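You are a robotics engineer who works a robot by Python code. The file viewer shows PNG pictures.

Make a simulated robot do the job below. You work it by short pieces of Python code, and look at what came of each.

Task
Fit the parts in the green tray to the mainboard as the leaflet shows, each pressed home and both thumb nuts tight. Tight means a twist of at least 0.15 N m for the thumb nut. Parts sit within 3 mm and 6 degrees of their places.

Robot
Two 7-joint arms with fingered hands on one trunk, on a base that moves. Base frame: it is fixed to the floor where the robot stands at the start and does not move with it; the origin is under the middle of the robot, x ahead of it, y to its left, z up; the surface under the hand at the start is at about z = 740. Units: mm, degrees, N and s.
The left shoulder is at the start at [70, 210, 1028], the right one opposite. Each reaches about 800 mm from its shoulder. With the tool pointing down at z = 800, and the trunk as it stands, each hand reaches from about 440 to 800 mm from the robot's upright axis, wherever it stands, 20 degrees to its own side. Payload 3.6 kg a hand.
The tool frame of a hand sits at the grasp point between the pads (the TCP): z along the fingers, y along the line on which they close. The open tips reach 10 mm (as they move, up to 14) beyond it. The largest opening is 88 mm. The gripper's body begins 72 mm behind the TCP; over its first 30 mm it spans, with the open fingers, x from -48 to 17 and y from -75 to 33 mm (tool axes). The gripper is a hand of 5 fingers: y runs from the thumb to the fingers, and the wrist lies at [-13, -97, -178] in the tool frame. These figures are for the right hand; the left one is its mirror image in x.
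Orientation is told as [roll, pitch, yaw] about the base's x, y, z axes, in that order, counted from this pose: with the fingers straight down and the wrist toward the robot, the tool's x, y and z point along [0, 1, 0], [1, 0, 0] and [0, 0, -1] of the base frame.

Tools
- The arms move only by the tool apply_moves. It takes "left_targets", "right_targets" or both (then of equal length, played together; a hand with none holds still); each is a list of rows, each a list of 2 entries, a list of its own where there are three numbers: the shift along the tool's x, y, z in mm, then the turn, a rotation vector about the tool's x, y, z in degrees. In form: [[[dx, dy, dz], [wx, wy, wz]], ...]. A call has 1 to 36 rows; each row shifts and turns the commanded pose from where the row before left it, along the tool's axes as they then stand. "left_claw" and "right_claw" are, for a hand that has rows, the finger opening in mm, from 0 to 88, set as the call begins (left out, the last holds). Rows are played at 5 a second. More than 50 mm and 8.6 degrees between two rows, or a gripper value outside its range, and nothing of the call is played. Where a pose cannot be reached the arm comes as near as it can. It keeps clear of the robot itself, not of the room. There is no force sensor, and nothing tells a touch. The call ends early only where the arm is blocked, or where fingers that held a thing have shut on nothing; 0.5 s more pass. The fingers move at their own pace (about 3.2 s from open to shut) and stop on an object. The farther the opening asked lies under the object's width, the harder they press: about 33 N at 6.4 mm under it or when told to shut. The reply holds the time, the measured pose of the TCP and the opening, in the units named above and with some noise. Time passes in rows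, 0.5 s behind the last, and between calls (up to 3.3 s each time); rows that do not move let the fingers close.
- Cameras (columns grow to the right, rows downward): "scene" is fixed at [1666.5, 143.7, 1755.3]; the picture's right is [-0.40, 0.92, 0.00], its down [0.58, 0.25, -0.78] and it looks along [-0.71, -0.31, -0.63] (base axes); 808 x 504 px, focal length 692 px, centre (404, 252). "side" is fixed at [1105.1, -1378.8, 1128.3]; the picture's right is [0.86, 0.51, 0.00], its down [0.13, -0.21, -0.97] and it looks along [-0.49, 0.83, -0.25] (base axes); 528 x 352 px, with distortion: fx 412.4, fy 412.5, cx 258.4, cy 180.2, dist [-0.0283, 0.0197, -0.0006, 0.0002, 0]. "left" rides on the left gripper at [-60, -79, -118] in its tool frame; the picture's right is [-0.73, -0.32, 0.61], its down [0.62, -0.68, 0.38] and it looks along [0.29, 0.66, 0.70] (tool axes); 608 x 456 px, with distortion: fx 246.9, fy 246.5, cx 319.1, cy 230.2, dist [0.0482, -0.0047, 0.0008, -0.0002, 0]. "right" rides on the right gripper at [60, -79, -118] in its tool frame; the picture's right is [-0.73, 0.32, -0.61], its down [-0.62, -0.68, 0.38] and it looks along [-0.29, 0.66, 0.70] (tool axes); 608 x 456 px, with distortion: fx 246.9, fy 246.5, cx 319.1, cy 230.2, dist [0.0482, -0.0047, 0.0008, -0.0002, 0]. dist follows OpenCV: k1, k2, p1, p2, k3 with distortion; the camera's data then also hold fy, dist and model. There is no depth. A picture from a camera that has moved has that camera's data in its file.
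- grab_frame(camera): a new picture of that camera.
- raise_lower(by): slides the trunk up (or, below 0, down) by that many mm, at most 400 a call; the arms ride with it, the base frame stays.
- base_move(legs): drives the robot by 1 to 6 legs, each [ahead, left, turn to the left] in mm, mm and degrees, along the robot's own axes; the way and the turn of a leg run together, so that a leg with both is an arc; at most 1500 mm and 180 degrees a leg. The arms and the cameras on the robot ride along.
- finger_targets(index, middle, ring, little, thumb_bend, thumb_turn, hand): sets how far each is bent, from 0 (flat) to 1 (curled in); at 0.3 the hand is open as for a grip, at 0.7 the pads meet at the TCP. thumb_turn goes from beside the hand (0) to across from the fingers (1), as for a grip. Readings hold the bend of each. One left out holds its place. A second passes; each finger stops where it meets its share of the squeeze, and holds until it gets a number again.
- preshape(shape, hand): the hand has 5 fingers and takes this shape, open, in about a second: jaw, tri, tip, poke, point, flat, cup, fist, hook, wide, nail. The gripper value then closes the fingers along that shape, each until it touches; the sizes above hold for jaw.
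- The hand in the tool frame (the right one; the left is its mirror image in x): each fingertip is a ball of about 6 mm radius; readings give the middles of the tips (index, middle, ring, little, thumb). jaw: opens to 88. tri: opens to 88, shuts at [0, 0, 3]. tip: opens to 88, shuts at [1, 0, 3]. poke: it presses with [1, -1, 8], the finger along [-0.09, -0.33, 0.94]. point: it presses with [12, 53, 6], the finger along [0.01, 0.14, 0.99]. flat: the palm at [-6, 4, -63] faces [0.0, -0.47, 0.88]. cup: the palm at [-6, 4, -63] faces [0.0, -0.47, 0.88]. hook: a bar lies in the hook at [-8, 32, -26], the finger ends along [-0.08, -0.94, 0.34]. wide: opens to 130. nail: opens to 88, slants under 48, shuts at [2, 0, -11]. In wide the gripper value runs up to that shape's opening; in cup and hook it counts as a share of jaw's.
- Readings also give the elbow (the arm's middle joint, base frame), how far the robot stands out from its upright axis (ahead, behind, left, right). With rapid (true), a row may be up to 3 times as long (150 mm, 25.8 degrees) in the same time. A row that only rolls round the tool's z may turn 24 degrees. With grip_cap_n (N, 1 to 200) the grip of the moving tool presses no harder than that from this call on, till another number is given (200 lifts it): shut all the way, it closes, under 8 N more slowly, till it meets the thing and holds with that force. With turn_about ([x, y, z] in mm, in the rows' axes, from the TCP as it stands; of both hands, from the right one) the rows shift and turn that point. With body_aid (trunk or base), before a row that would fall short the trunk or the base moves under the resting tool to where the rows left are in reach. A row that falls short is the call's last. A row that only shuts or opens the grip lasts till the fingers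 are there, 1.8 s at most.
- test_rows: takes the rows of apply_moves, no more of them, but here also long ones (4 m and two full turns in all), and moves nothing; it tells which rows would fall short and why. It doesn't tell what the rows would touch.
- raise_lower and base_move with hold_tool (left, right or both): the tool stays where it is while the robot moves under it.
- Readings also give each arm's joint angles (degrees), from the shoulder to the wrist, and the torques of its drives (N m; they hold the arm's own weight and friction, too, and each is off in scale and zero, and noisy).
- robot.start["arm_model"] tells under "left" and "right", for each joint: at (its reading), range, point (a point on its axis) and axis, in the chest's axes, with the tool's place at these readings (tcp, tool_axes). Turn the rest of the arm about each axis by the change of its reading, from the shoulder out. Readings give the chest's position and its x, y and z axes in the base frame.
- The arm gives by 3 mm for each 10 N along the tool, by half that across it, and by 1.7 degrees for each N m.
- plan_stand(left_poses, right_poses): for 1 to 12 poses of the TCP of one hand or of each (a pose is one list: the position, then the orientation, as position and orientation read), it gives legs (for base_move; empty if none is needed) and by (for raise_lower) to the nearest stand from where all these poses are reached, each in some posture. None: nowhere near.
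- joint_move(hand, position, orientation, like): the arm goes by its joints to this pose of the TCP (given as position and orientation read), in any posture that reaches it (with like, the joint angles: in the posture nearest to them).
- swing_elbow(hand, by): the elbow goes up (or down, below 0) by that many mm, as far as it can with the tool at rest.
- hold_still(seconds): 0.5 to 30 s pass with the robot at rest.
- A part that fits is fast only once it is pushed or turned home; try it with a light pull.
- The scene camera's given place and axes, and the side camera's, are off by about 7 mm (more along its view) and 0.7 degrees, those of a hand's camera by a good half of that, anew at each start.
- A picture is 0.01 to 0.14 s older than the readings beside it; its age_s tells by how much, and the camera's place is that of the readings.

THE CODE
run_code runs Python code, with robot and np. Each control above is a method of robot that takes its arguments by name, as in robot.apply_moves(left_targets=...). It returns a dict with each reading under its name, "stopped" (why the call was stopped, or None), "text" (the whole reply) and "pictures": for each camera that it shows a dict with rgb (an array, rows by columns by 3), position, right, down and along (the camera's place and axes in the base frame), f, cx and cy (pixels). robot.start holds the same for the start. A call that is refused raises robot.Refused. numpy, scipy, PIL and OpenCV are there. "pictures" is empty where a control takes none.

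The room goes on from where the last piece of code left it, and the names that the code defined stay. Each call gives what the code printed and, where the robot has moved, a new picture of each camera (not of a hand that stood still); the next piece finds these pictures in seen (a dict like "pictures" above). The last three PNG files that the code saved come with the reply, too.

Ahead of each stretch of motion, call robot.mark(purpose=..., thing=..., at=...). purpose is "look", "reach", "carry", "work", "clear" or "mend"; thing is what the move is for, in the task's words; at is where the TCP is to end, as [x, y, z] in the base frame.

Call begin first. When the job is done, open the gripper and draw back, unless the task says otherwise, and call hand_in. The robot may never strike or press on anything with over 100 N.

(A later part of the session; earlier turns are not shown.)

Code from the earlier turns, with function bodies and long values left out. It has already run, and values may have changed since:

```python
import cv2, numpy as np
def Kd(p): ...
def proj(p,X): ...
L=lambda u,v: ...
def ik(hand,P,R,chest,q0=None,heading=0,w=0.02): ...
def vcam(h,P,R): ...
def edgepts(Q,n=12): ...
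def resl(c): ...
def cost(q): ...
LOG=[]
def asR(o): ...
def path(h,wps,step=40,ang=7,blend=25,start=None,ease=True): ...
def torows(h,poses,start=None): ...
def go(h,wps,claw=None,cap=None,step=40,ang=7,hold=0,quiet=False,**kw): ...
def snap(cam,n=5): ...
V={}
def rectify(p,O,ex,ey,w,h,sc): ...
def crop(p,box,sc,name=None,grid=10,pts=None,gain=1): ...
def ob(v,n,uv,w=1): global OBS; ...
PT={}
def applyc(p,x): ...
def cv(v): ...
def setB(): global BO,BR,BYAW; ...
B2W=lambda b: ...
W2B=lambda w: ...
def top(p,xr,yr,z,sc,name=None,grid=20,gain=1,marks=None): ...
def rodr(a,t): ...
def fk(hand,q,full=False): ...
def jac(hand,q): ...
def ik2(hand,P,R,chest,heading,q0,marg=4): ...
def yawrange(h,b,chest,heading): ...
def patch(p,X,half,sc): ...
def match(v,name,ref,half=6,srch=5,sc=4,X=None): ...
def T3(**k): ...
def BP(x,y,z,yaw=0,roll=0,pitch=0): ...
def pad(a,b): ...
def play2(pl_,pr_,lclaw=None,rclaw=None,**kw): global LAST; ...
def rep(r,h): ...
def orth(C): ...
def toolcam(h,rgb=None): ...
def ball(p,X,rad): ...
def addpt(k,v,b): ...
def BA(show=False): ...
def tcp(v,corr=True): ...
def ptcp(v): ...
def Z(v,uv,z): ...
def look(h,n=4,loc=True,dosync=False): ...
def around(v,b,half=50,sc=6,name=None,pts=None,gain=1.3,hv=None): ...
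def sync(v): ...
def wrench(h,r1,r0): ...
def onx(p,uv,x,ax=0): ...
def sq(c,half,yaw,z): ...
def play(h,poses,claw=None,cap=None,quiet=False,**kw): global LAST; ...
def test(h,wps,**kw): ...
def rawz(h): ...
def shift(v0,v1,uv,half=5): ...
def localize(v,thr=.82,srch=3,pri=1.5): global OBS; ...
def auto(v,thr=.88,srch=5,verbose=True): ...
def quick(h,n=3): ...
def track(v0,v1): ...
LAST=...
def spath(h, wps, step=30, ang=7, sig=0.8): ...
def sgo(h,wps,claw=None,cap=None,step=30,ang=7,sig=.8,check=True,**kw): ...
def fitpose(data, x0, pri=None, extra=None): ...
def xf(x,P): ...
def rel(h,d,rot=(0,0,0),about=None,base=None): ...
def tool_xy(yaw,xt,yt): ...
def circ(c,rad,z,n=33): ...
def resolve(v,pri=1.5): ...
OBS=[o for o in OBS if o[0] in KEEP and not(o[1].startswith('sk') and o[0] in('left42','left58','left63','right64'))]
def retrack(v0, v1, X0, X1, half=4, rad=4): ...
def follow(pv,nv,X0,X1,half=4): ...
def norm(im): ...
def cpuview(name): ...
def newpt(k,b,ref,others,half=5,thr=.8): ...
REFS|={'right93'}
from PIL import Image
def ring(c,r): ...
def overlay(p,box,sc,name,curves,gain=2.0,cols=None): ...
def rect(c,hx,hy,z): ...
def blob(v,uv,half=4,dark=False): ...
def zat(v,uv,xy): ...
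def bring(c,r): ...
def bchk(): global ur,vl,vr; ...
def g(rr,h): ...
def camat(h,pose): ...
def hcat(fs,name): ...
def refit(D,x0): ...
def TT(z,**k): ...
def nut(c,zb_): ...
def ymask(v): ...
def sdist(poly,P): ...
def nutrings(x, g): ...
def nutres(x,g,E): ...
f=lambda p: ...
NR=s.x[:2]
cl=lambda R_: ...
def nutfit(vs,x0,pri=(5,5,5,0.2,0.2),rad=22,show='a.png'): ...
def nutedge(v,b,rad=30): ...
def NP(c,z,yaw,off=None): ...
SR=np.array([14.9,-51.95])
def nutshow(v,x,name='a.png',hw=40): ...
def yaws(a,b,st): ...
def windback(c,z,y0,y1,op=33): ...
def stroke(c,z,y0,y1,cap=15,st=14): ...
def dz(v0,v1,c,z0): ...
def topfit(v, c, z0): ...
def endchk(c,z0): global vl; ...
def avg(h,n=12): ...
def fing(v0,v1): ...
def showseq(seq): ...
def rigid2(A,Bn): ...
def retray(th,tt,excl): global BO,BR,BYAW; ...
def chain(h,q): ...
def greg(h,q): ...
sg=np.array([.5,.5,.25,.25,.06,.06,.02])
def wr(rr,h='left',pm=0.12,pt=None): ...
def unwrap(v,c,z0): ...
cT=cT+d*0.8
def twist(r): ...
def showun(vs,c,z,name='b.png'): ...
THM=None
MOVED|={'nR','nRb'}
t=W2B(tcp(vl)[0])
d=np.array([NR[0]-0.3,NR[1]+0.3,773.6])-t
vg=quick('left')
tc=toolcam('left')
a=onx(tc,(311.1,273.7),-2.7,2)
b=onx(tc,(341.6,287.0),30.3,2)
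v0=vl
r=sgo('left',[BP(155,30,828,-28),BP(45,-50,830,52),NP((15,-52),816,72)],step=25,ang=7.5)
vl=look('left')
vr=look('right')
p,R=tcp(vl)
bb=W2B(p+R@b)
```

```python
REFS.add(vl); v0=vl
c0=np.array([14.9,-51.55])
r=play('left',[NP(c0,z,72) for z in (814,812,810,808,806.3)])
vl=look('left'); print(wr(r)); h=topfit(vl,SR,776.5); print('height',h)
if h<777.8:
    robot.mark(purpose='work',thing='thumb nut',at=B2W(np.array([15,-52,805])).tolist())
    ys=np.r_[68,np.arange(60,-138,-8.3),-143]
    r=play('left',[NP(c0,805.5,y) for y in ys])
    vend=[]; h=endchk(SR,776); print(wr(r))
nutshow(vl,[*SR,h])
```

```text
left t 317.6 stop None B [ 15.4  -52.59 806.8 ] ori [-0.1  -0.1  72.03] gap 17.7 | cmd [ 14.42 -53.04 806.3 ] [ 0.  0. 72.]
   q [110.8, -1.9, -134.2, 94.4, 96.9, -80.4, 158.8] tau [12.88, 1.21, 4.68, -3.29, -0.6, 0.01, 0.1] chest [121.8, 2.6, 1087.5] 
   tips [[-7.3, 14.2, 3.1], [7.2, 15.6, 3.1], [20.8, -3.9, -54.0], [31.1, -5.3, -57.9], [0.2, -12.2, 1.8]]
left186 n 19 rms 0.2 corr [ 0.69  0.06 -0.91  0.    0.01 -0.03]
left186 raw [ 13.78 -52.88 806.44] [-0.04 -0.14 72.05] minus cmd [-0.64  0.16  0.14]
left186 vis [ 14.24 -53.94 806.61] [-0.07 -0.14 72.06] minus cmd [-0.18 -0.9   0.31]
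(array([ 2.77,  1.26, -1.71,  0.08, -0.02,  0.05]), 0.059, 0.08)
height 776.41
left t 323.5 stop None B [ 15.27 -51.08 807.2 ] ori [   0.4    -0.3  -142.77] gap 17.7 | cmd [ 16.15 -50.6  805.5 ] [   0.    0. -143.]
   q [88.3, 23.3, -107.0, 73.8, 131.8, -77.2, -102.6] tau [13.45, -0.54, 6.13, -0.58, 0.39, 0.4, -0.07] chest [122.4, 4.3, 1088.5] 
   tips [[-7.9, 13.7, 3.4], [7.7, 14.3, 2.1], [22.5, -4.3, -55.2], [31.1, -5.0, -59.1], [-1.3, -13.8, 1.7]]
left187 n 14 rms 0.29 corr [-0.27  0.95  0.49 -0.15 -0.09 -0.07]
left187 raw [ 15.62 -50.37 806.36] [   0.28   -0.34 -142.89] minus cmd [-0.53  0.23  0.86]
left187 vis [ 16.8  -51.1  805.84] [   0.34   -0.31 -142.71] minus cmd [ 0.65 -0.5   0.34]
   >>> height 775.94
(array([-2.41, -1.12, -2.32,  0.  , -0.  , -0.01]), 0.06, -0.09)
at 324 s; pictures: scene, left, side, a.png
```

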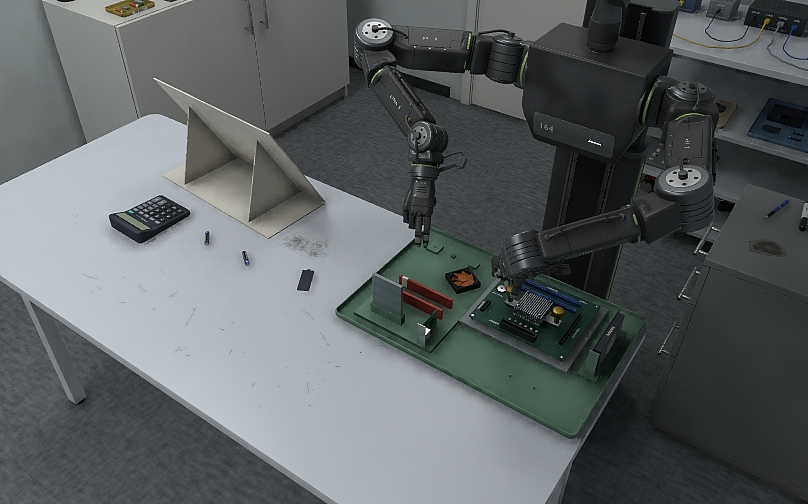

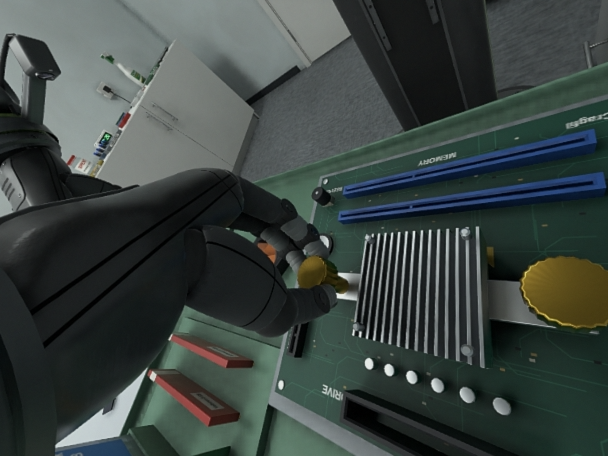

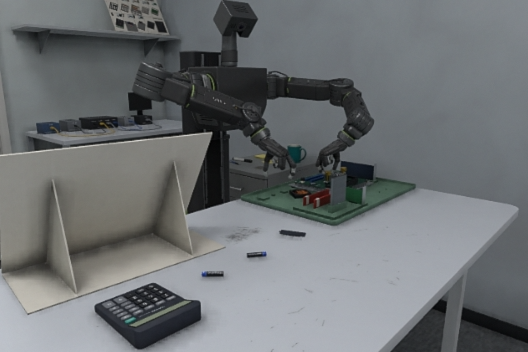

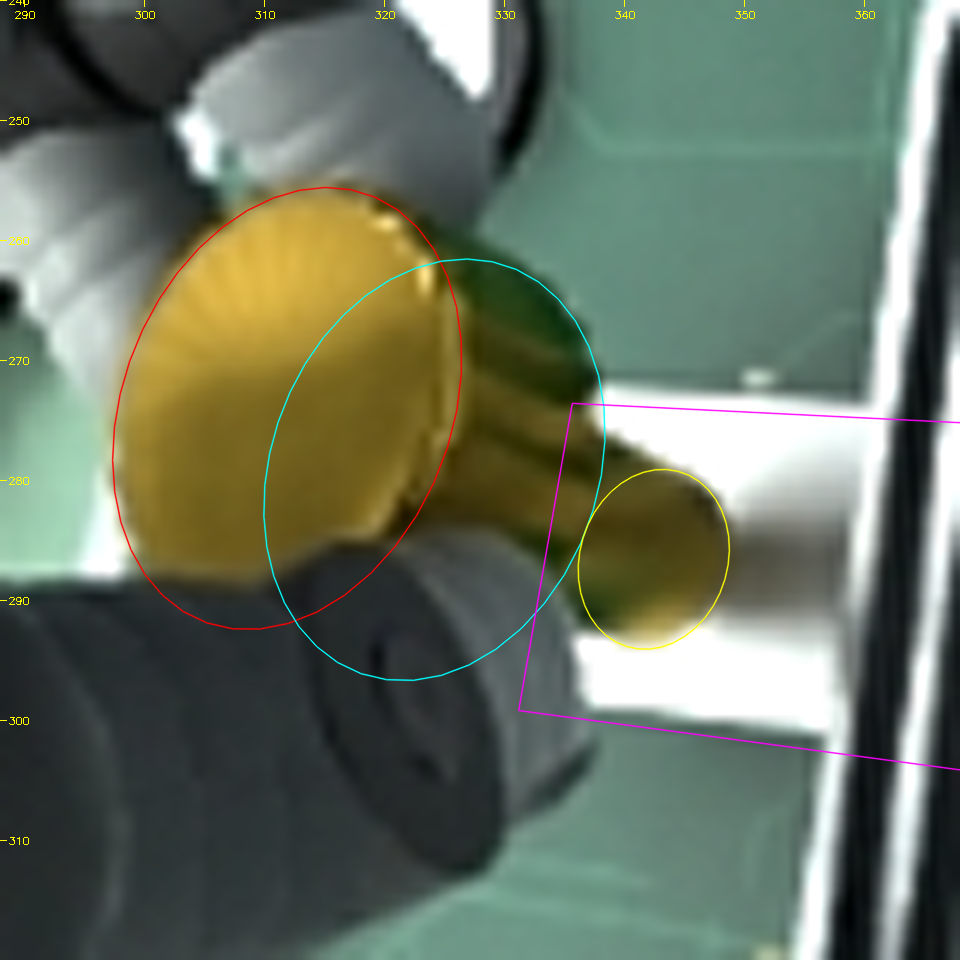

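```python
REFS.add(vl)
cT=np.array([14.8,-51.4]); Y0,Y1=78,-146
assert test('left',[BP(*cT,804.8,-146),BP(*cT,804.8,-30),BP(*cT,804.8,78)])
hs=[775.94]; yl=-143
for i in range(5):
    r=windback(cT,804.6,yl,Y0)
    r=stroke(cT,804.6,Y0,Y1); yl=Y1
    h=endchk(SR,hs[-1]-0.5); hs.append(h); print('twist',twist(r))
    if hs[-2]-h<0.2 or abs(twist(r))>2.8: break
print(hs)
nutshow(vl,[*SR,hs[-1]])
```

```text
34 every row is in reach
left t 328.8 stop None B [ 15.22 -52.73 805.5 ] ori [ 0.1   0.   78.33] gap 32.9 | cmd [ 14.8 -51.4 804.6] [ 0.  0. 78.]
   q [110.2, -3.0, -135.0, 91.2, 101.2, -81.2, 161.0] tau [12.96, 2.46, 3.97, -2.51, -0.29, -0.39, 0.04] chest [121.4, 1.7, 1088.3] 
   tips [[-7.5, 21.6, 2.6], [7.0, 22.3, 1.8], [20.8, -5.8, -47.0], [30.6, -7.3, -52.3], [0.9, -22.9, 1.8]]
left t 335.2 stop None B [ 15.28 -50.16 804.8 ] ori [   0.1    -0.2  -145.67] gap 16.5 | cmd [ 14.8 -51.4 804.6] [   0.    0. -146.]
   q [88.9, 22.2, -108.5, 72.7, 132.7, -78.4, -105.4] tau [15.65, -0.63, 7.22, -0.82, 0.86, 0.08, -0.05] chest [121.5, 3.4, 1088.1] 
   tips [[-7.3, 14.2, 3.7], [8.3, 13.9, 3.0], [21.4, -3.8, -54.7], [31.1, -5.4, -58.9], [1.2, -12.9, 1.3]]
left188 n 14 rms 0.37 corr [ 0.16 -0.23  1.27 -0.06 -0.13 -0.04]
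left188 raw [ 16.61 -49.44 804.63] [  -0.04   -0.34 -145.69] minus cmd [1.81 1.96 0.03]
left188 vis [ 16.08 -50.32 803.9 ] [   0.04   -0.4  -145.58] minus cmd [ 1.28  1.08 -0.7 ]
   >>> height 775.34
twist -0.7
left t 340.3 stop None B [ 14.84 -52.4  806.  ] ori [-0.1   0.   78.13] gap 34.0 | cmd [ 14.8 -51.4 804.6] [ 0.  0. 78.]
   q [110.2, -2.6, -134.8, 91.7, 100.8, -81.4, 161.1] tau [12.67, 1.43, 4.14, -2.78, -0.21, -0.51, 0.0] chest [121.9, 2.4, 1087.8] 
   tips [[-6.6, 21.6, 3.3], [6.7, 22.0, 2.9], [21.3, -6.2, -46.0], [31.5, -7.7, -52.1], [0.7, -23.0, 1.7]]
left t 346.2 stop None B [ 14.76 -51.09 803.1 ] ori [   0.2    -0.2  -145.97] gap 14.2 | cmd [ 14.8 -51.4 804.6] [   0.    0. -146.]
   q [88.6, 22.0, -108.6, 72.7, 132.6, -78.1, -105.9] tau [15.52, 0.73, 5.8, -1.63, 0.01, -0.29, -0.02] chest [123.1, 3.9, 1090.3] 
   tips [[-7.9, 12.4, 2.4], [6.4, 12.9, 3.9], [21.4, -5.3, -55.2], [31.7, -5.2, -59.6], [0.2, -13.4, 2.0]]
left189 n 14 rms 0.38 corr [-0.61 -0.33  0.71 -0.1  -0.2  -0.04]
left189 raw [ 15.66 -50.3  804.14] [   0.13   -0.37 -146.03] minus cmd [ 0.86  1.1  -0.46]
left189 vis [ 15.5  -51.57 804.39] [   0.27   -0.43 -145.87] minus cmd [ 0.7  -0.17 -0.21]
   >>> height 774.77
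twist -1.0
left t 351.4 stop None B [ 14.61 -52.25 805.1 ] ori [-0.1   0.1  78.03] gap 34.3 | cmd [ 14.8 -51.4 804.6] [ 0.  0. 78.]
   q [110.5, -2.9, -135.4, 91.9, 101.0, -80.6, 161.3] tau [13.41, 1.55, 4.05, -2.58, -0.23, -0.47, 0.01] chest [121.4, 1.8, 1088.1] 
   tips [[-6.5, 22.9, 2.8], [7.1, 22.4, 2.5], [20.8, -6.1, -47.2], [31.4, -6.6, -51.5], [0.0, -23.7, 2.3]]
left t 357.2 stop None B [ 14.16 -50.19 804.1 ] ori [   0.1    -0.4  -146.07] gap 16.2 | cmd [ 14.8 -51.4 804.6] [   0.    0. -146.]
   q [89.4, 22.1, -109.3, 73.2, 133.4, -78.0, -105.8] tau [15.09, -0.8, 6.33, -0.19, 0.89, -0.56, 0.03] chest [122.9, 2.4, 1087.4] 
   tips [[-6.1, 12.9, 3.1], [7.2, 12.8, 3.4], [21.2, -4.1, -55.3], [31.0, -5.3, -59.1], [2.0, -14.2, 2.1]]
left190 n 14 rms 0.34 corr [-0.3   0.53  0.39 -0.07 -0.13 -0.03]
left190 raw [ 14.34 -50.57 804.13] [   0.05   -0.42 -146.02] minus cmd [-0.46  0.83 -0.47]
left190 vis [ 14.94 -51.39 804.  ] [   0.14   -0.46 -145.91] minus cmd [ 0.14  0.01 -0.6 ]
   >>> height 774.31
twist -1.4
left t 362.4 stop None B [ 14.12 -51.43 804.3 ] ori [ 0.    0.1  78.03] gap 33.5 | cmd [ 14.8 -51.4 804.6] [ 0.  0. 78.]
   q [110.4, -2.7, -135.1, 91.8, 101.0, -80.8, 161.1] tau [13.69, 2.24, 4.02, -2.2, -0.18, -0.48, -0.01] chest [122.6, 2.2, 1088.1] 
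   tips [[-8.0, 20.9, 2.3], [6.8, 22.0, 2.6], [20.6, -6.1, -46.3], [30.8, -8.0, -51.6], [-0.3, -24.6, 1.8]]
left t 368.3 stop None B [ 14.39 -50.76 804.4 ] ori [  -0.2    -0.3  -145.67] gap 15.2 | cmd [ 14.8 -51.4 804.6] [   0.    0. -146.]
   q [89.7, 21.9, -109.3, 72.9, 133.5, -78.3, -105.3] tau [14.49, -1.13, 6.86, 0.0, 0.69, 0.19, 0.01] chest [122.5, 3.0, 1087.0] 
   tips [[-7.4, 13.9, 2.6], [8.3, 12.9, 2.9], [21.1, -4.1, -54.6], [31.2, -4.8, -59.3], [1.7, -14.7, 1.5]]
left191 n 12 rms 0.33 corr [-1.52  0.03  0.11 -0.12 -0.14 -0.06]
left191 raw [ 14.88 -49.81 802.76] [  -0.21   -0.2  -145.78] minus cmd [ 0.08  1.59 -1.84]
left191 vis [ 15.46 -51.34 803.7 ] [  -0.11   -0.21 -145.61] minus cmd [ 0.66  0.06 -0.9 ]
   >>> height 773.68
twist -1.2
left t 374.4 stop None B [ 13.69 -51.32 804.6 ] ori [ 0.1   0.   78.13] gap 32.6 | cmd [ 14.8 -51.4 804.6] [ 0.  0. 78.]
   q [110.4, -2.8, -135.2, 91.8, 100.9, -80.9, 161.3] tau [12.9, 2.52, 3.93, -2.27, -0.35, -0.38, 0.05] chest [122.3, 3.2, 1088.4] 
   tips [[-7.3, 21.2, 3.4], [7.0, 22.3, 2.6], [21.8, -6.6, -47.0], [31.7, -6.4, -51.5], [0.9, -22.6, 2.3]]
left t 380.2 stop None B [ 15.3  -50.25 804.1 ] ori [   0.2    -0.4  -145.87] gap 13.9 | cmd [ 14.8 -51.4 804.6] [   0.    0. -146.]
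   q [89.1, 22.1, -109.1, 72.9, 133.2, -78.0, -105.8] tau [14.83, 0.51, 5.58, -1.02, 0.33, -0.53, 0.02] chest [122.8, 3.5, 1088.4] 
   tips [[-7.6, 11.9, 3.0], [7.9, 12.3, 2.7], [21.5, -4.0, -55.3], [31.0, -5.1, -58.9], [1.4, -14.0, 2.0]]
left192 n 13 rms 0.3 corr [-0.66 -0.3   0.98 -0.06 -0.11 -0.11]
left192 raw [ 15.93 -50.53 803.33] [   0.19   -0.45 -145.81] minus cmd [ 1.13  0.87 -1.27]
left192 vis [ 15.56 -51.8  803.29] [   0.22   -0.51 -145.66] minus cmd [ 0.76 -0.4  -1.31]
   >>> height 773.4
twist -1.2
[775.94, 775.34, 774.77, 774.31, 773.68, 773.4]
at 380 s; pictures: scene, left, side, a.png
```

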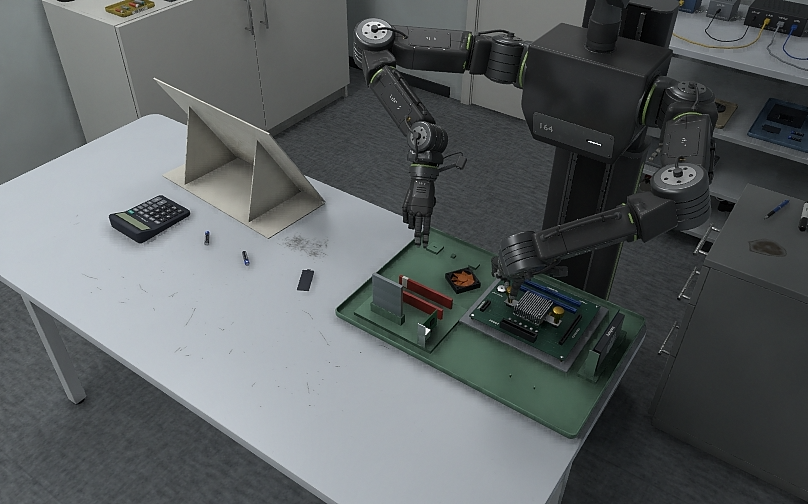

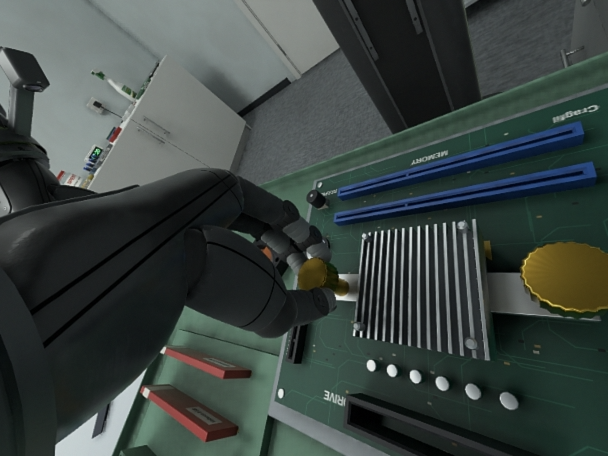

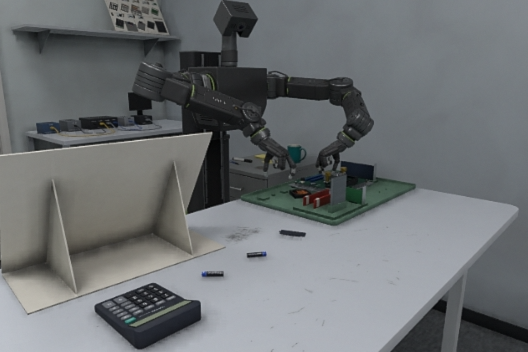

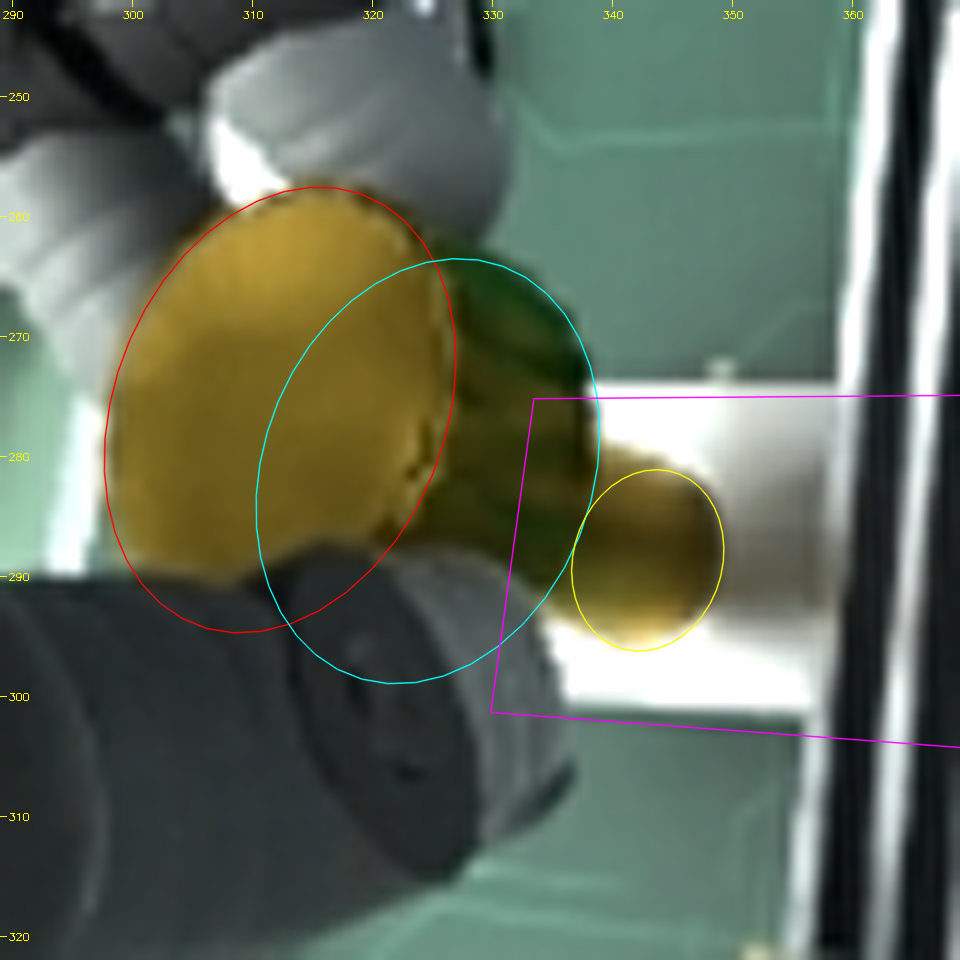

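```python
r=windback(cT,804.6,Y1,Y0)
r=play('left',[BP(*cT,804.6,Y0)]*5,claw=8,cap=22,quiet=True)
y=Y0; seq=[]
for y1 in (-20,-40,-60,-80,-100,-120,-140):
    r=play('left',[BP(*cT,804.6,a) for a in yaws(y,y1,13)],quiet=True); y=y1
    vl=look('left'); seq.append(vl); print('>>>',y,topfit(vl,SR,773),'twist',twist(r),wr(r),[r['left_fingertips'][k] for k in (0,1,4)])
    if twist(r)>2.0: break
showseq(seq); showun(seq,SR,773)
```

```text
left t 385.4 stop None B [ 15.09 -50.71 804.2 ] ori [ 0.    0.   78.03] gap 31.5 | cmd [ 14.8 -51.4 804.6] [ 0.  0. 78.]
   q [109.8, -2.5, -134.6, 91.6, 100.3, -81.4, 161.4] tau [12.87, 1.57, 3.99, -2.7, -0.23, -0.52, 0.06] chest [122.3, 2.4, 1088.0] 
   tips [[-8.5, 22.3, 3.8], [7.7, 22.5, 2.7], [20.8, -6.1, -46.2], [30.4, -7.3, -52.5], [-0.7, -23.4, 3.4]]
left193 n 16 rms 0.19 corr [ 1.26 -0.56  0.26 -0.08  0.02 -0.09]
left193 raw [ 15.02 -50.55 803.83] [  0.28   0.04 -20.06] minus cmd [ 0.22  0.85 -0.77]
left193 vis [ 14.57 -51.61 802.97] [  0.22   0.09 -19.96] minus cmd [-0.23 -0.21 -1.63]
>>> -20 773.1 twist 0.0 (array([-1.94, -1.36,  1.64, -0.1 ,  0.18, -0.15]), 0.061, -0.05) [[-7.4, 12.1, 3.2], [5.7, 13.0, 2.9], [-0.9, -14.2, 2.0]]
left194 n 13 rms 0.19 corr [-0.39  0.66  0.28 -0.07 -0.02 -0.02]
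left194 raw [ 14.82 -50.67 803.89] [  0.34  -0.09 -39.87] minus cmd [ 0.02  0.73 -0.71]
left194 vis [ 15.2  -49.78 803.67] [  0.37  -0.06 -39.8 ] minus cmd [ 0.4   1.62 -0.93]
>>> -40 773.13 twist -0.2 (array([ 2.53, -1.14,  1.4 ,  0.07,  0.11, -0.09]), 0.061, 0.09) [[-10.2, 11.9, 4.5], [8.2, 12.4, 3.6], [-0.8, -12.9, 1.2]]
left195 n 10 rms 0.12 corr [ 0.2  -0.86  0.16 -0.01 -0.   -0.02]
left195 raw [ 15.33 -49.96 803.17] [ -0.11   0.15 -59.74] minus cmd [ 0.53  1.44 -1.43]
left195 vis [ 15.09 -50.8  803.26] [ -0.12   0.15 -59.72] minus cmd [ 0.29  0.6  -1.34]
>>> -60 773.27 twist 0.8 (array([-1.23, -1.39,  2.77, -0.  ,  0.05, -0.07]), 0.072, -0.04) [[-8.8, 11.9, 3.2], [9.5, 12.3, 2.7], [-0.5, -13.7, 1.9]]
left196 n 9 rms 0.16 corr [-0.9  -0.89  0.93 -0.02 -0.03 -0.05]
left196 raw [ 14.77 -49.59 803.2 ] [  0.04  -0.26 -79.73] minus cmd [-0.03  1.81 -1.4 ]
left196 vis [ 15.46 -50.97 803.47] [  0.03  -0.28 -79.67] minus cmd [ 0.66  0.43 -1.13]
>>> -80 772.94 twist -0.3 (array([ 2.2 ,  0.35,  3.89,  0.09,  0.07, -0.11]), 0.071, 0.03) [[-8.0, 11.6, 4.0], [7.1, 11.8, 3.2], [-0.2, -14.1, 1.7]]
left197 n 14 rms 0.2 corr [-0.72 -1.16  0.96 -0.03 -0.06 -0.04]
left197 raw [ 16.19 -49.68 802.87] [  -0.03   -0.14 -100.11] minus cmd [ 1.39  1.72 -1.73]
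left197 vis [ 16.13 -51.32 803.15] [  -0.01   -0.17 -100.04] minus cmd [ 1.33  0.08 -1.45]
>>> -100 772.87 twist -0.2 (array([ 3.2 ,  0.07,  2.01, -0.02,  0.09, -0.18]), 0.068, 0.02) [[-7.7, 13.1, 3.6], [7.1, 11.8, 3.2], [-0.1, -14.1, 2.2]]
left198 n 14 rms 0.25 corr [-1.06  0.5   0.68 -0.04 -0.03 -0.04]
left198 raw [ 15.2  -51.02 803.54] [   0.26   -0.26 -119.67] minus cmd [ 0.4   0.38 -1.06]
left198 vis [ 16.2  -52.03 803.53] [   0.26   -0.26 -119.6 ] minus cmd [ 1.4  -0.63 -1.07]
>>> -120 773.03 twist 1.5 (array([ 5.22, -0.56,  1.85, -0.14,  0.04, -0.15]), 0.066, 0.08) [[-7.1, 13.0, 4.8], [7.1, 11.8, 3.2], [-1.5, -13.8, 2.3]]
left199 n 13 rms 0.33 corr [-0.62  0.26 -0.04 -0.1  -0.09 -0.13]
left199 raw [ 15.15 -51.7  803.  ] [   0.27   -0.37 -139.81] minus cmd [ 0.35 -0.3  -1.6 ]
left199 vis [ 15.84 -52.26 803.34] [   0.28   -0.39 -139.63] minus cmd [ 1.04 -0.86 -1.26]
>>> -140 773.04 twist 2.6 (array([ 3.98, -2.36,  1.18, -0.08,  0.07, -0.28]), 0.061, -0.03) [[-7.1, 13.0, 4.8], [9.3, 11.1, 2.7], [-1.5, -13.8, 2.3]]
at 399 s; pictures: scene, left, side, a.png, b.png
```

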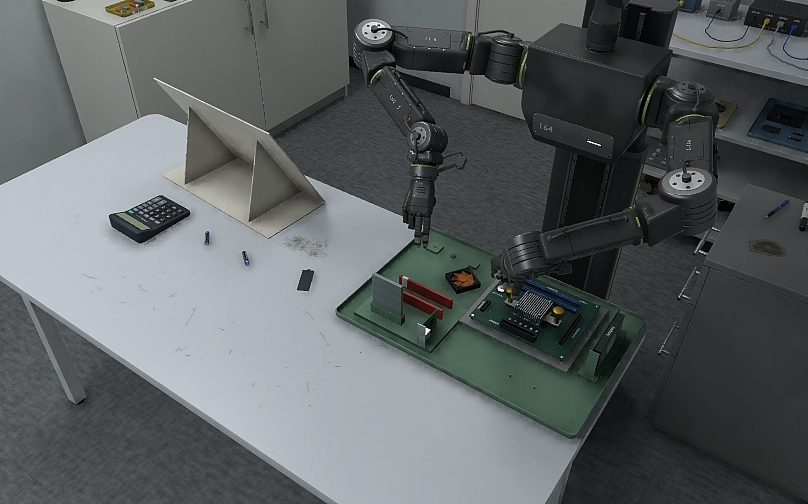

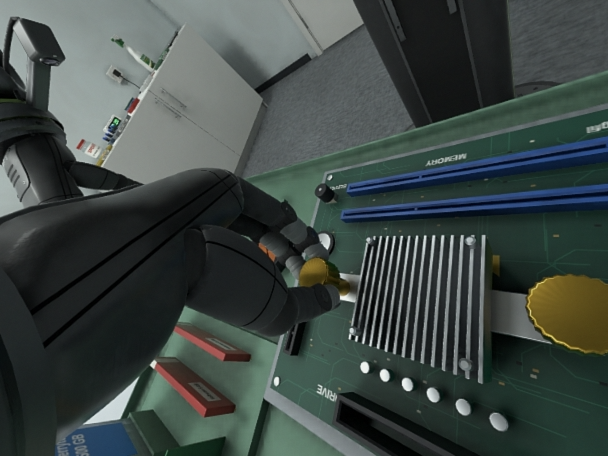

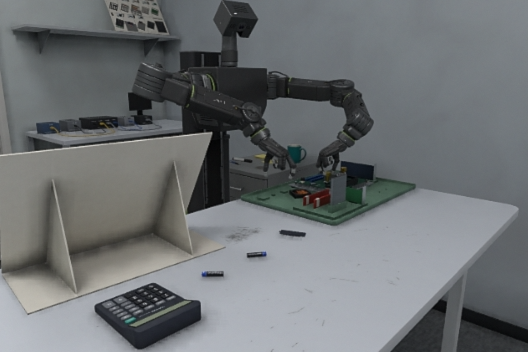

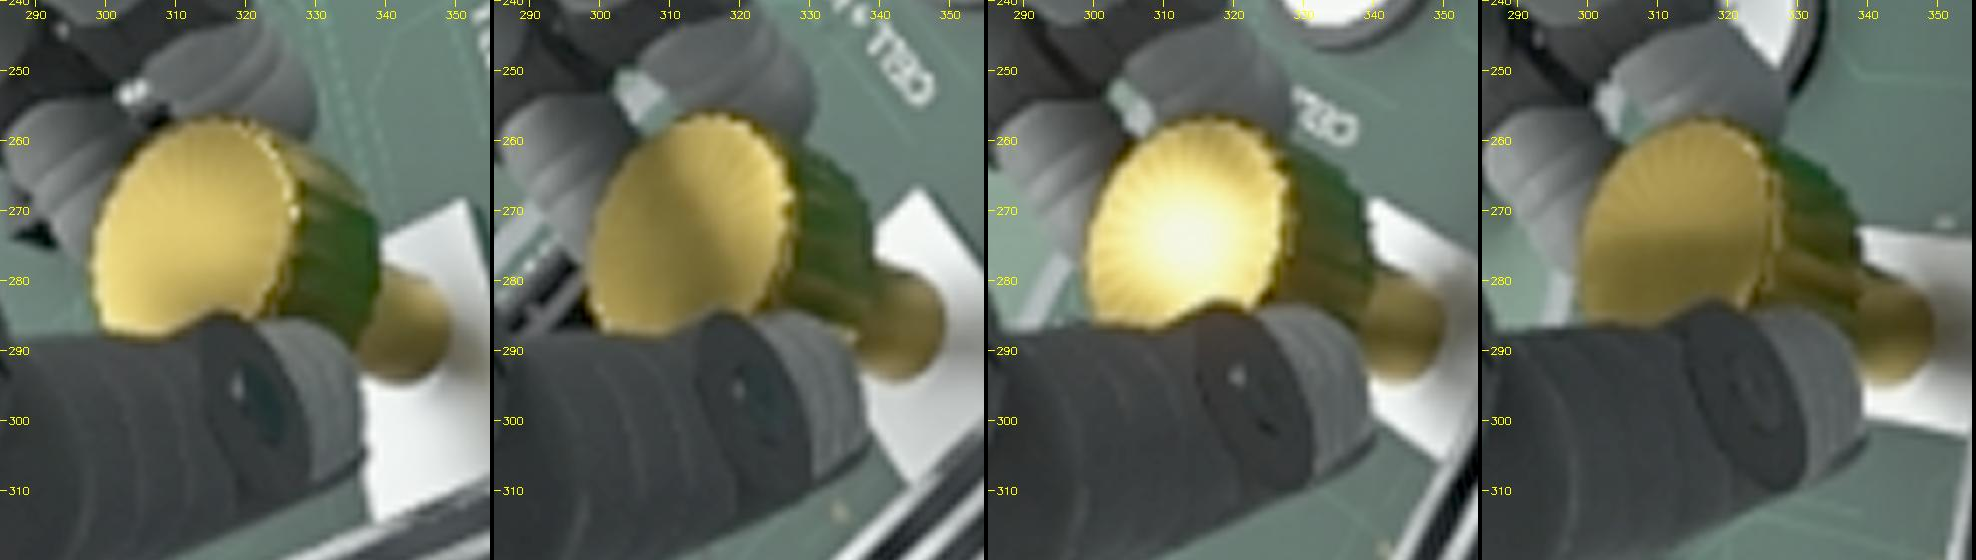

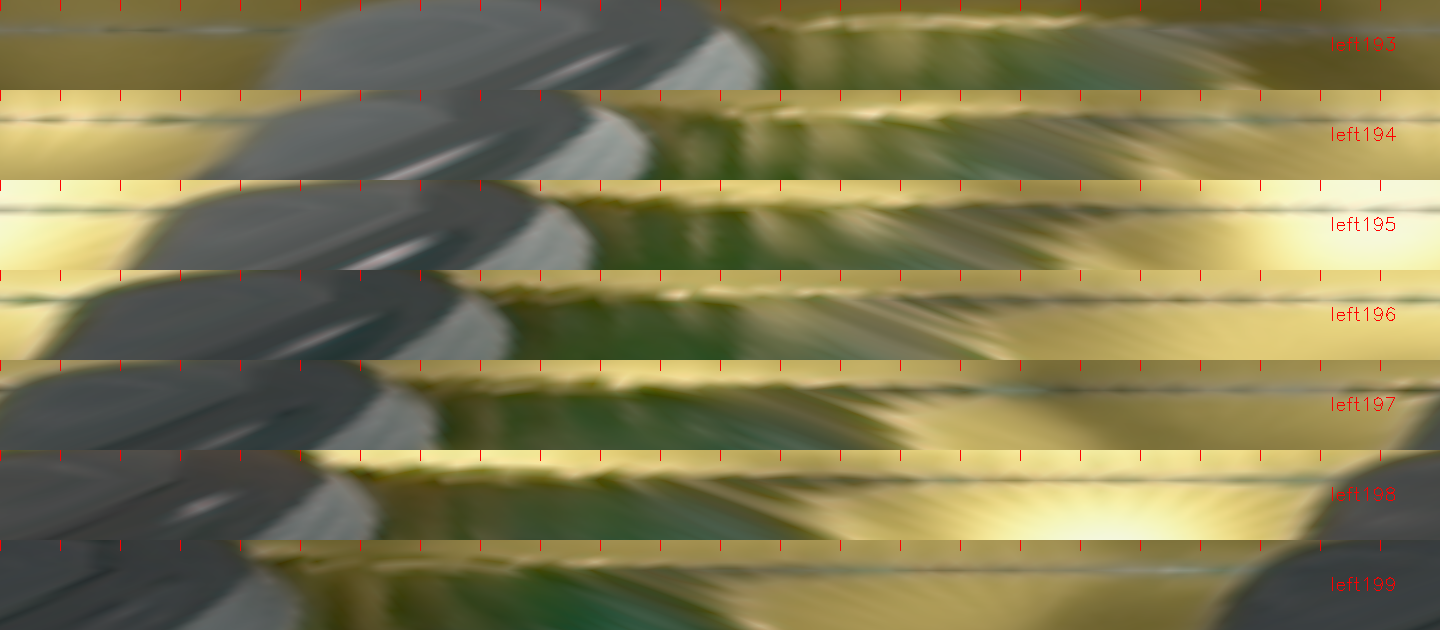

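```python
free=[]
for h,rr,cm in LOG:
    z=rr['left_position'][2]
    if (h=='right' and rr['t']>130 and rr['t']%1<0.3) or (h=='left' and ((rr['t']<200 and z>768) or (rr['t']>200 and rr['left_finger_gap']>28))): free.append(rr)
Y=np.vstack([greg('left',rr['left_joint angles'])/sg[:,None] for rr in free]); T_=np.concatenate([np.array(rr['left_joint torques'])/sg for rr in free])
GP=np.linalg.lstsq(np.vstack([Y,0.01*np.eye(35)]),np.r_[T_,np.zeros(35)],rcond=None)[0]
sg2=((Y@GP-T_).reshape(-1,7)*sg).std(0); print(len(free),sg2.round(3))
print('free Mz sd',np.std([wr(rr,pm=0.02,pt=np.array([0,0,4.]))[0][5] for rr in free]))
for h,rr,cm in LOG:
    if h=='left' and rr['t']>200 and rr['left_finger_gap']<20: print(rr['t'],round(rr['left_orientation'][2]-BYAW),rr['left_finger_gap'],twist(rr),wr(rr,pm=0.02,pt=np.array([0,0,4.]))[:2])
```

```text
64 [0.35 0.37 0.13 0.21 0.04 0.05 0.02]
free Mz sd 0.027750545461981465
200.6 80 13.7 2.4 (array([ 0.53, -0.07, -0.37, -0.  ,  0.  , -0.  ]), 0.028)
201.7 80 14.7 -0.1 (array([ 0.46,  0.48, -0.67,  0.  ,  0.  ,  0.  ]), 0.028)
204.3 20 13.6 0.7 (array([ 0.41,  0.06, -3.74,  0.  ,  0.  , -0.07]), 0.027)
209.0 -140 12.4 -0.4 (array([-2.25,  1.23, -1.81,  0.  , -0.  , -0.04]), 0.029)
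209.8 -143 12.5 -0.6 (array([-1.58,  0.47, -7.9 ,  0.  , -0.  , -0.02]), 0.029)
210.3 -143 12.5 -0.6 (array([-1.03,  0.16, -1.94, -0.01,  0.  , -0.02]), 0.029)
217.6 80 15.4 0.4 (array([-0.57, -0.99,  0.69,  0.  ,  0.  ,  0.01]), 0.028)
221.6 -143 13.1 0.0 (array([-0.44, -1.71, -0.07, -0.  ,  0.  , -0.  ]), 0.029)
229.2 80 15.4 0.6 (array([-0.22, -1.58,  1.72,  0.  ,  0.  ,  0.01]), 0.028)
233.1 -143 13.9 -1.1 (array([-0.67, -2.3 ,  2.56,  0.  , -0.  , -0.06]), 0.029)
240.1 80 15.0 1.2 (array([-1.02,  0.83,  0.67,  0.  ,  0.  ,  0.03]), 0.028)
244.2 -143 14.5 0.2 (array([-2.52,  0.07,  0.89, -0.  ,  0.  , -0.04]), 0.029)
251.1 80 15.0 -0.1 (array([ 0.14, -0.08,  0.3 ,  0.  ,  0.  , -0.01]), 0.028)
255.1 -143 15.0 0.5 (array([ 0.03,  0.5 ,  0.11,  0.  , -0.  , -0.01]), 0.029)
261.6 80 16.5 0.7 (array([-0.24, -1.04,  1.5 ,  0.  , -0.  , -0.01]), 0.028)
263.3 25 15.7 0.2 (array([-1.4 , -1.12,  2.21,  0.  , -0.  , -0.07]), 0.027)
265.1 -30 15.6 -0.3 (array([-3.69, -4.06,  0.83, -0.  ,  0.01, -0.04]), 0.029)
266.8 -85 15.6 0.4 (array([-2.69, -2.15,  0.3 ,  0.  ,  0.01, -0.04]), 0.031)
268.5 -143 15.7 0.3 (array([-1.19, -0.55,  2.91,  0.  ,  0.  ,  0.04]), 0.029)
275.2 80 14.8 0.8 (array([-0.42, -0.65,  0.49,  0.  ,  0.  ,  0.03]), 0.028)
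276.8 40 13.6 -1.0 (array([ 1.33,  0.27, -2.37, -0.  ,  0.  , -0.04]), 0.027)
278.4 0 14.9 -0.9 (array([-0.77, -0.1 ,  0.99,  0.  ,  0.  , -0.04]), 0.028)
280.0 -45 14.9 -0.9 (array([ 0.22,  2.14,  2.11,  0.  , -0.  ,  0.04]), 0.031)
281.8 -95 13.9 2.2 (array([ 5.7 ,  1.85,  2.25, -0.  ,  0.  , -0.14]), 0.03)
283.3 -143 13.4 5.0 (array([ 3.82, -0.5 ,  1.72, -0.  ,  0.  , -0.23]), 0.029)
289.6 -60 8.9 -1.8 (array([-4.3 , -2.2 , -1.97,  0.  , -0.  ,  0.07]), 0.034)
291.0 -75 7.6 3.6 (array([ 7.24,  0.11,  0.77, -0.  , -0.  , -0.06]), 0.032)
292.5 -90 9.0 5.2 (array([ 8.42,  0.67,  0.61, -0.  ,  0.  , -0.27]), 0.031)
294.2 -105 2.0 -1.5 (array([ 6.95, 12.43, -0.76,  0.  ,  0.  , -0.02]), 0.03)
296.7 -102 2.8 -0.0 (array([ 0.05,  0.24,  0.17, -0.  ,  0.  ,  0.05]), 0.03)
301.8 -55 15.6 0.1 (array([-0.95, -4.11,  0.69,  0.  , -0.  , -0.01]), 0.033)
302.8 -62 15.5 2.3 (array([-2.79, -4.25, -0.48,  0.  , -0.  , -0.05]), 0.033)
303.7 -70 14.9 3.0 (array([ 0.75, -1.88,  0.48,  0.  ,  0.  , -0.16]), 0.033)
304.5 -76 15.0 2.6 (array([-2.33, -3.42,  0.73, -0.  ,  0.  , -0.07]), 0.032)
311.4 -45 17.8 -0.3 (array([ 0.13, -0.97,  0.05,  0.  ,  0.  , -0.04]), 0.033)
312.5 -42 17.8 -0.3 (array([ 0.13,  0.39,  0.95, -0.  ,  0.  ,  0.03]), 0.033)
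316.4 72 17.8 -0.3 (array([ 0.15, -0.01,  0.35, -0.  , -0.  ,  0.02]), 0.028)
317.6 72 17.7 -0.2 (array([ 2.54,  1.11, -1.25,  0.  , -0.  ,  0.02]), 0.028)
323.5 -143 17.7 1.2 (array([-2.36, -1.07, -2.26,  0.  , -0.  , -0.01]), 0.029)
331.2 78 17.6 0.1 (array([ 0.75, -2.11,  0.56, -0.  , -0.  , -0.03]), 0.028)
335.2 -146 16.5 -0.7 (array([-1.89, -1.15,  2.62,  0.  , -0.  , -0.04]), 0.029)
342.2 78 14.8 -0.4 (array([-0.36,  0.94,  0.35, -0.  , -0.  , -0.01]), 0.028)
346.2 -146 14.2 -1.0 (array([ 0.87,  2.03,  1.05,  0.  ,  0.  , -0.07]), 0.029)
353.2 78 15.7 -0.0 (array([ 0.18, -1.46,  0.5 ,  0.  ,  0.  , -0.  ]), 0.028)
357.2 -146 16.2 -1.4 (array([ 1.03, -2.38,  2.29,  0.  ,  0.  , -0.08]), 0.029)
363.9 78 15.3 -0.5 (array([-0.35, -1.45,  0.44,  0.  ,  0.  ,  0.01]), 0.028)
368.3 -146 15.2 -1.2 (array([-2.03, -1.74,  0.36, -0.01,  0.01,  0.02]), 0.029)
376.3 78 13.2 0.2 (array([-0.08, -1.03,  0.46, -0.  ,  0.  , -0.01]), 0.028)
380.2 -146 13.9 -1.2 (array([ 1.7 , -0.  ,  0.86,  0.  , -0.  , -0.07]), 0.029)
387.3 78 12.4 -0.6 (array([-0.44, -0.54,  0.76,  0.  , -0.  , -0.02]), 0.028)
389.7 -20 12.2 0.0 (array([-1.01, -1.22,  1.21, -0.01,  0.01, -0.05]), 0.028)
392.5 -40 11.2 -0.2 (array([ 3.01, -1.62,  1.13,  0.  ,  0.  , -0.04]), 0.029)
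393.8 -60 12.9 0.8 (array([-1.02, -1.35,  2.76, -0.  ,  0.  , -0.04]), 0.033)
395.0 -80 11.8 -0.3 (array([ 2.45,  0.06,  3.96,  0.  ,  0.  , -0.08]), 0.033)
396.1 -100 13.2 -0.2 (array([ 3.62,  0.32,  2.22, -0.  ,  0.  , -0.14]), 0.031)
397.4 -120 12.2 1.5 (array([ 5.34,  0.07,  1.85, -0.01,  0.  , -0.14]), 0.029)
398.6 -140 12.3 2.6 (array([ 4.27, -1.93,  1.22, -0.01,  0.  , -0.25]), 0.029)
at 399 s; pictures: none, as the robot has not moved
```

```python
print({k:r[k] for k in r if 'allow' in k})
seq=[vl]
for y1 in (-147,-154):
    r=play('left',[BP(*cT,804.6,a) for a in (y-1.5,(y+y1)/2-1,y1)],cap=27,quiet=True); y=y1
    vl=look('left'); seq.append(vl); print('>>>',y,topfit(vl,SR,773),'twist',twist(r),r['left_finger_gap'],wr(r,pm=0.02,pt=np.array([0,0,4.])),[r['left_fingertips'][k] for k in (0,1,4)])
    if twist(r)>4.2: break
showseq(seq); showun(seq,SR,773)
```

```text
{"left joints allow a turn about the tool's z of": [30.0, -70.0]}
left200 n 13 rms 0.3 corr [-0.17  0.94 -0.11 -0.09 -0.08 -0.16]
left200 raw [ 14.77 -52.23 803.46] [   0.37   -0.48 -146.2 ] minus cmd [-0.03 -0.83 -1.14]
left200 vis [ 15.92 -52.53 803.29] [   0.35   -0.51 -146.01] minus cmd [ 1.12 -1.13 -1.31]
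>>> -147 772.98 twist 2.6 12.5 (array([ 4.36, -2.73,  1.98,  0.  ,  0.  , -0.27]), 0.029, -0.04) [[-7.1, 13.0, 4.8], [9.3, 11.1, 2.7], [-1.5, -13.8, 2.3]]
left t 401.3 stop stopped in row 3 (left hand): the held thing left the tool; the commanded pose is now the measured one B [  7.12 -60.21 810.2 ] ori [   0.8    -0.8  -154.67] gap 7.5 | cmd [  7.12 -60.21 810.2 ] [   0.8    -0.8  -154.67]
   q [91.6, 18.2, -113.0, 70.6, 136.6, -81.3, -113.9] tau [12.56, 6.79, 0.2, -4.77, -2.84, -0.85, 0.23] chest [119.7, 1.5, 1089.1] 
   tips [[-6.8, 10.1, 4.3], [6.2, 10.9, 4.1], [21.0, -5.3, -46.9], [30.2, -7.6, -52.0], [5.1, -1.7, -1.2]]
Traceback (most recent call last):
  File "code170", line 4, in <module>
    r=play('left',[BP(*cT,804.6,a) for a in (y-1.5,(y+y1)/2-1,y1)],cap=27,quiet=True); y=y1
  File "code42", line 10, in play
    CMD[h]=[np.array(r[h+'_position'],float),ori2R(r[h+'_orientation'])];rep(r,h);raise RuntimeError(r['stopped'])
                                                                                  ^^^^^^^^^^^^^^^^^^^^^^^^^^^^^^^^
RuntimeError: stopped in row 3 (left hand): the held thing left the tool; the commanded pose is now the measured one
at 402 s; pictures: scene, left, side
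```

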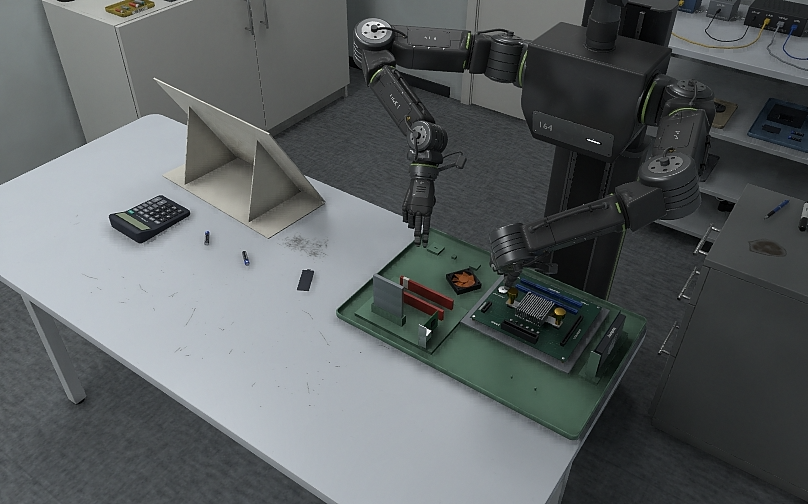

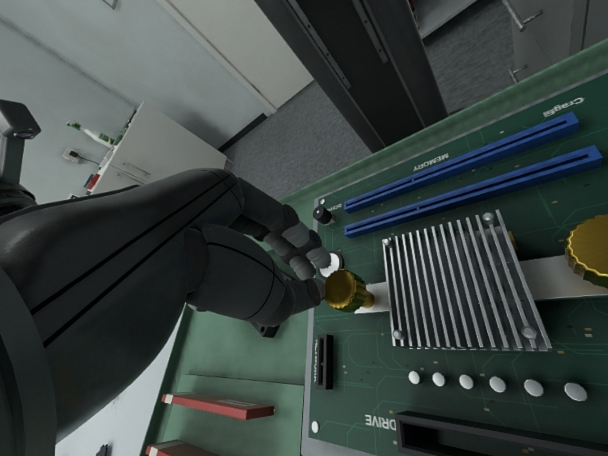

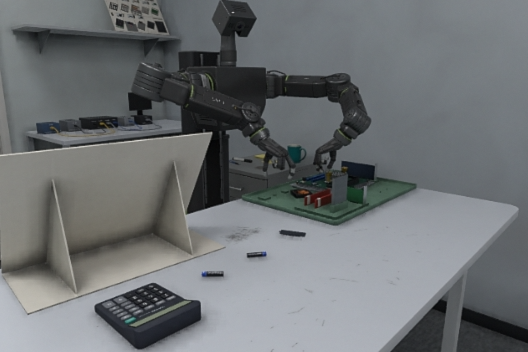

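```python
vl=quick('left'); vr=quick('right')
print([shift('right174',vr,uv,7) for uv in [(494,410),(430,352),(510,92),(420,405)]])
Image.fromarray(V[vr]['rgb']).resize((1216,912),Image.LANCZOS).save('r.png')
crop(V[vl],(260,220,400,340),8,'a.png',gain=1.8)
print(wr(LAST,pm=0.02,pt=np.array([0,0,4.])))
print(blob(vl,(314.5,427),6), Z(vl,blob(vl,(314.5,427),6),PT['scFR'][2])-W2B(PT['scFR']))
```

```text
[(np.float64(0.0), np.float64(-0.5), 1.0), (np.float64(0.0), np.float64(-0.7), 0.99), (np.float64(-0.1), np.float64(-0.1), 1.0), (np.float64(0.1), np.float64(-0.8), 1.0)]
(array([ 9.72, 10.73, -7.84,  0.  , -0.  ,  0.1 ]), 0.029, 0.22)
[315.48 427.09] [2.19 6.32 0.  ]
at 402 s; pictures: r.png, a.png
```

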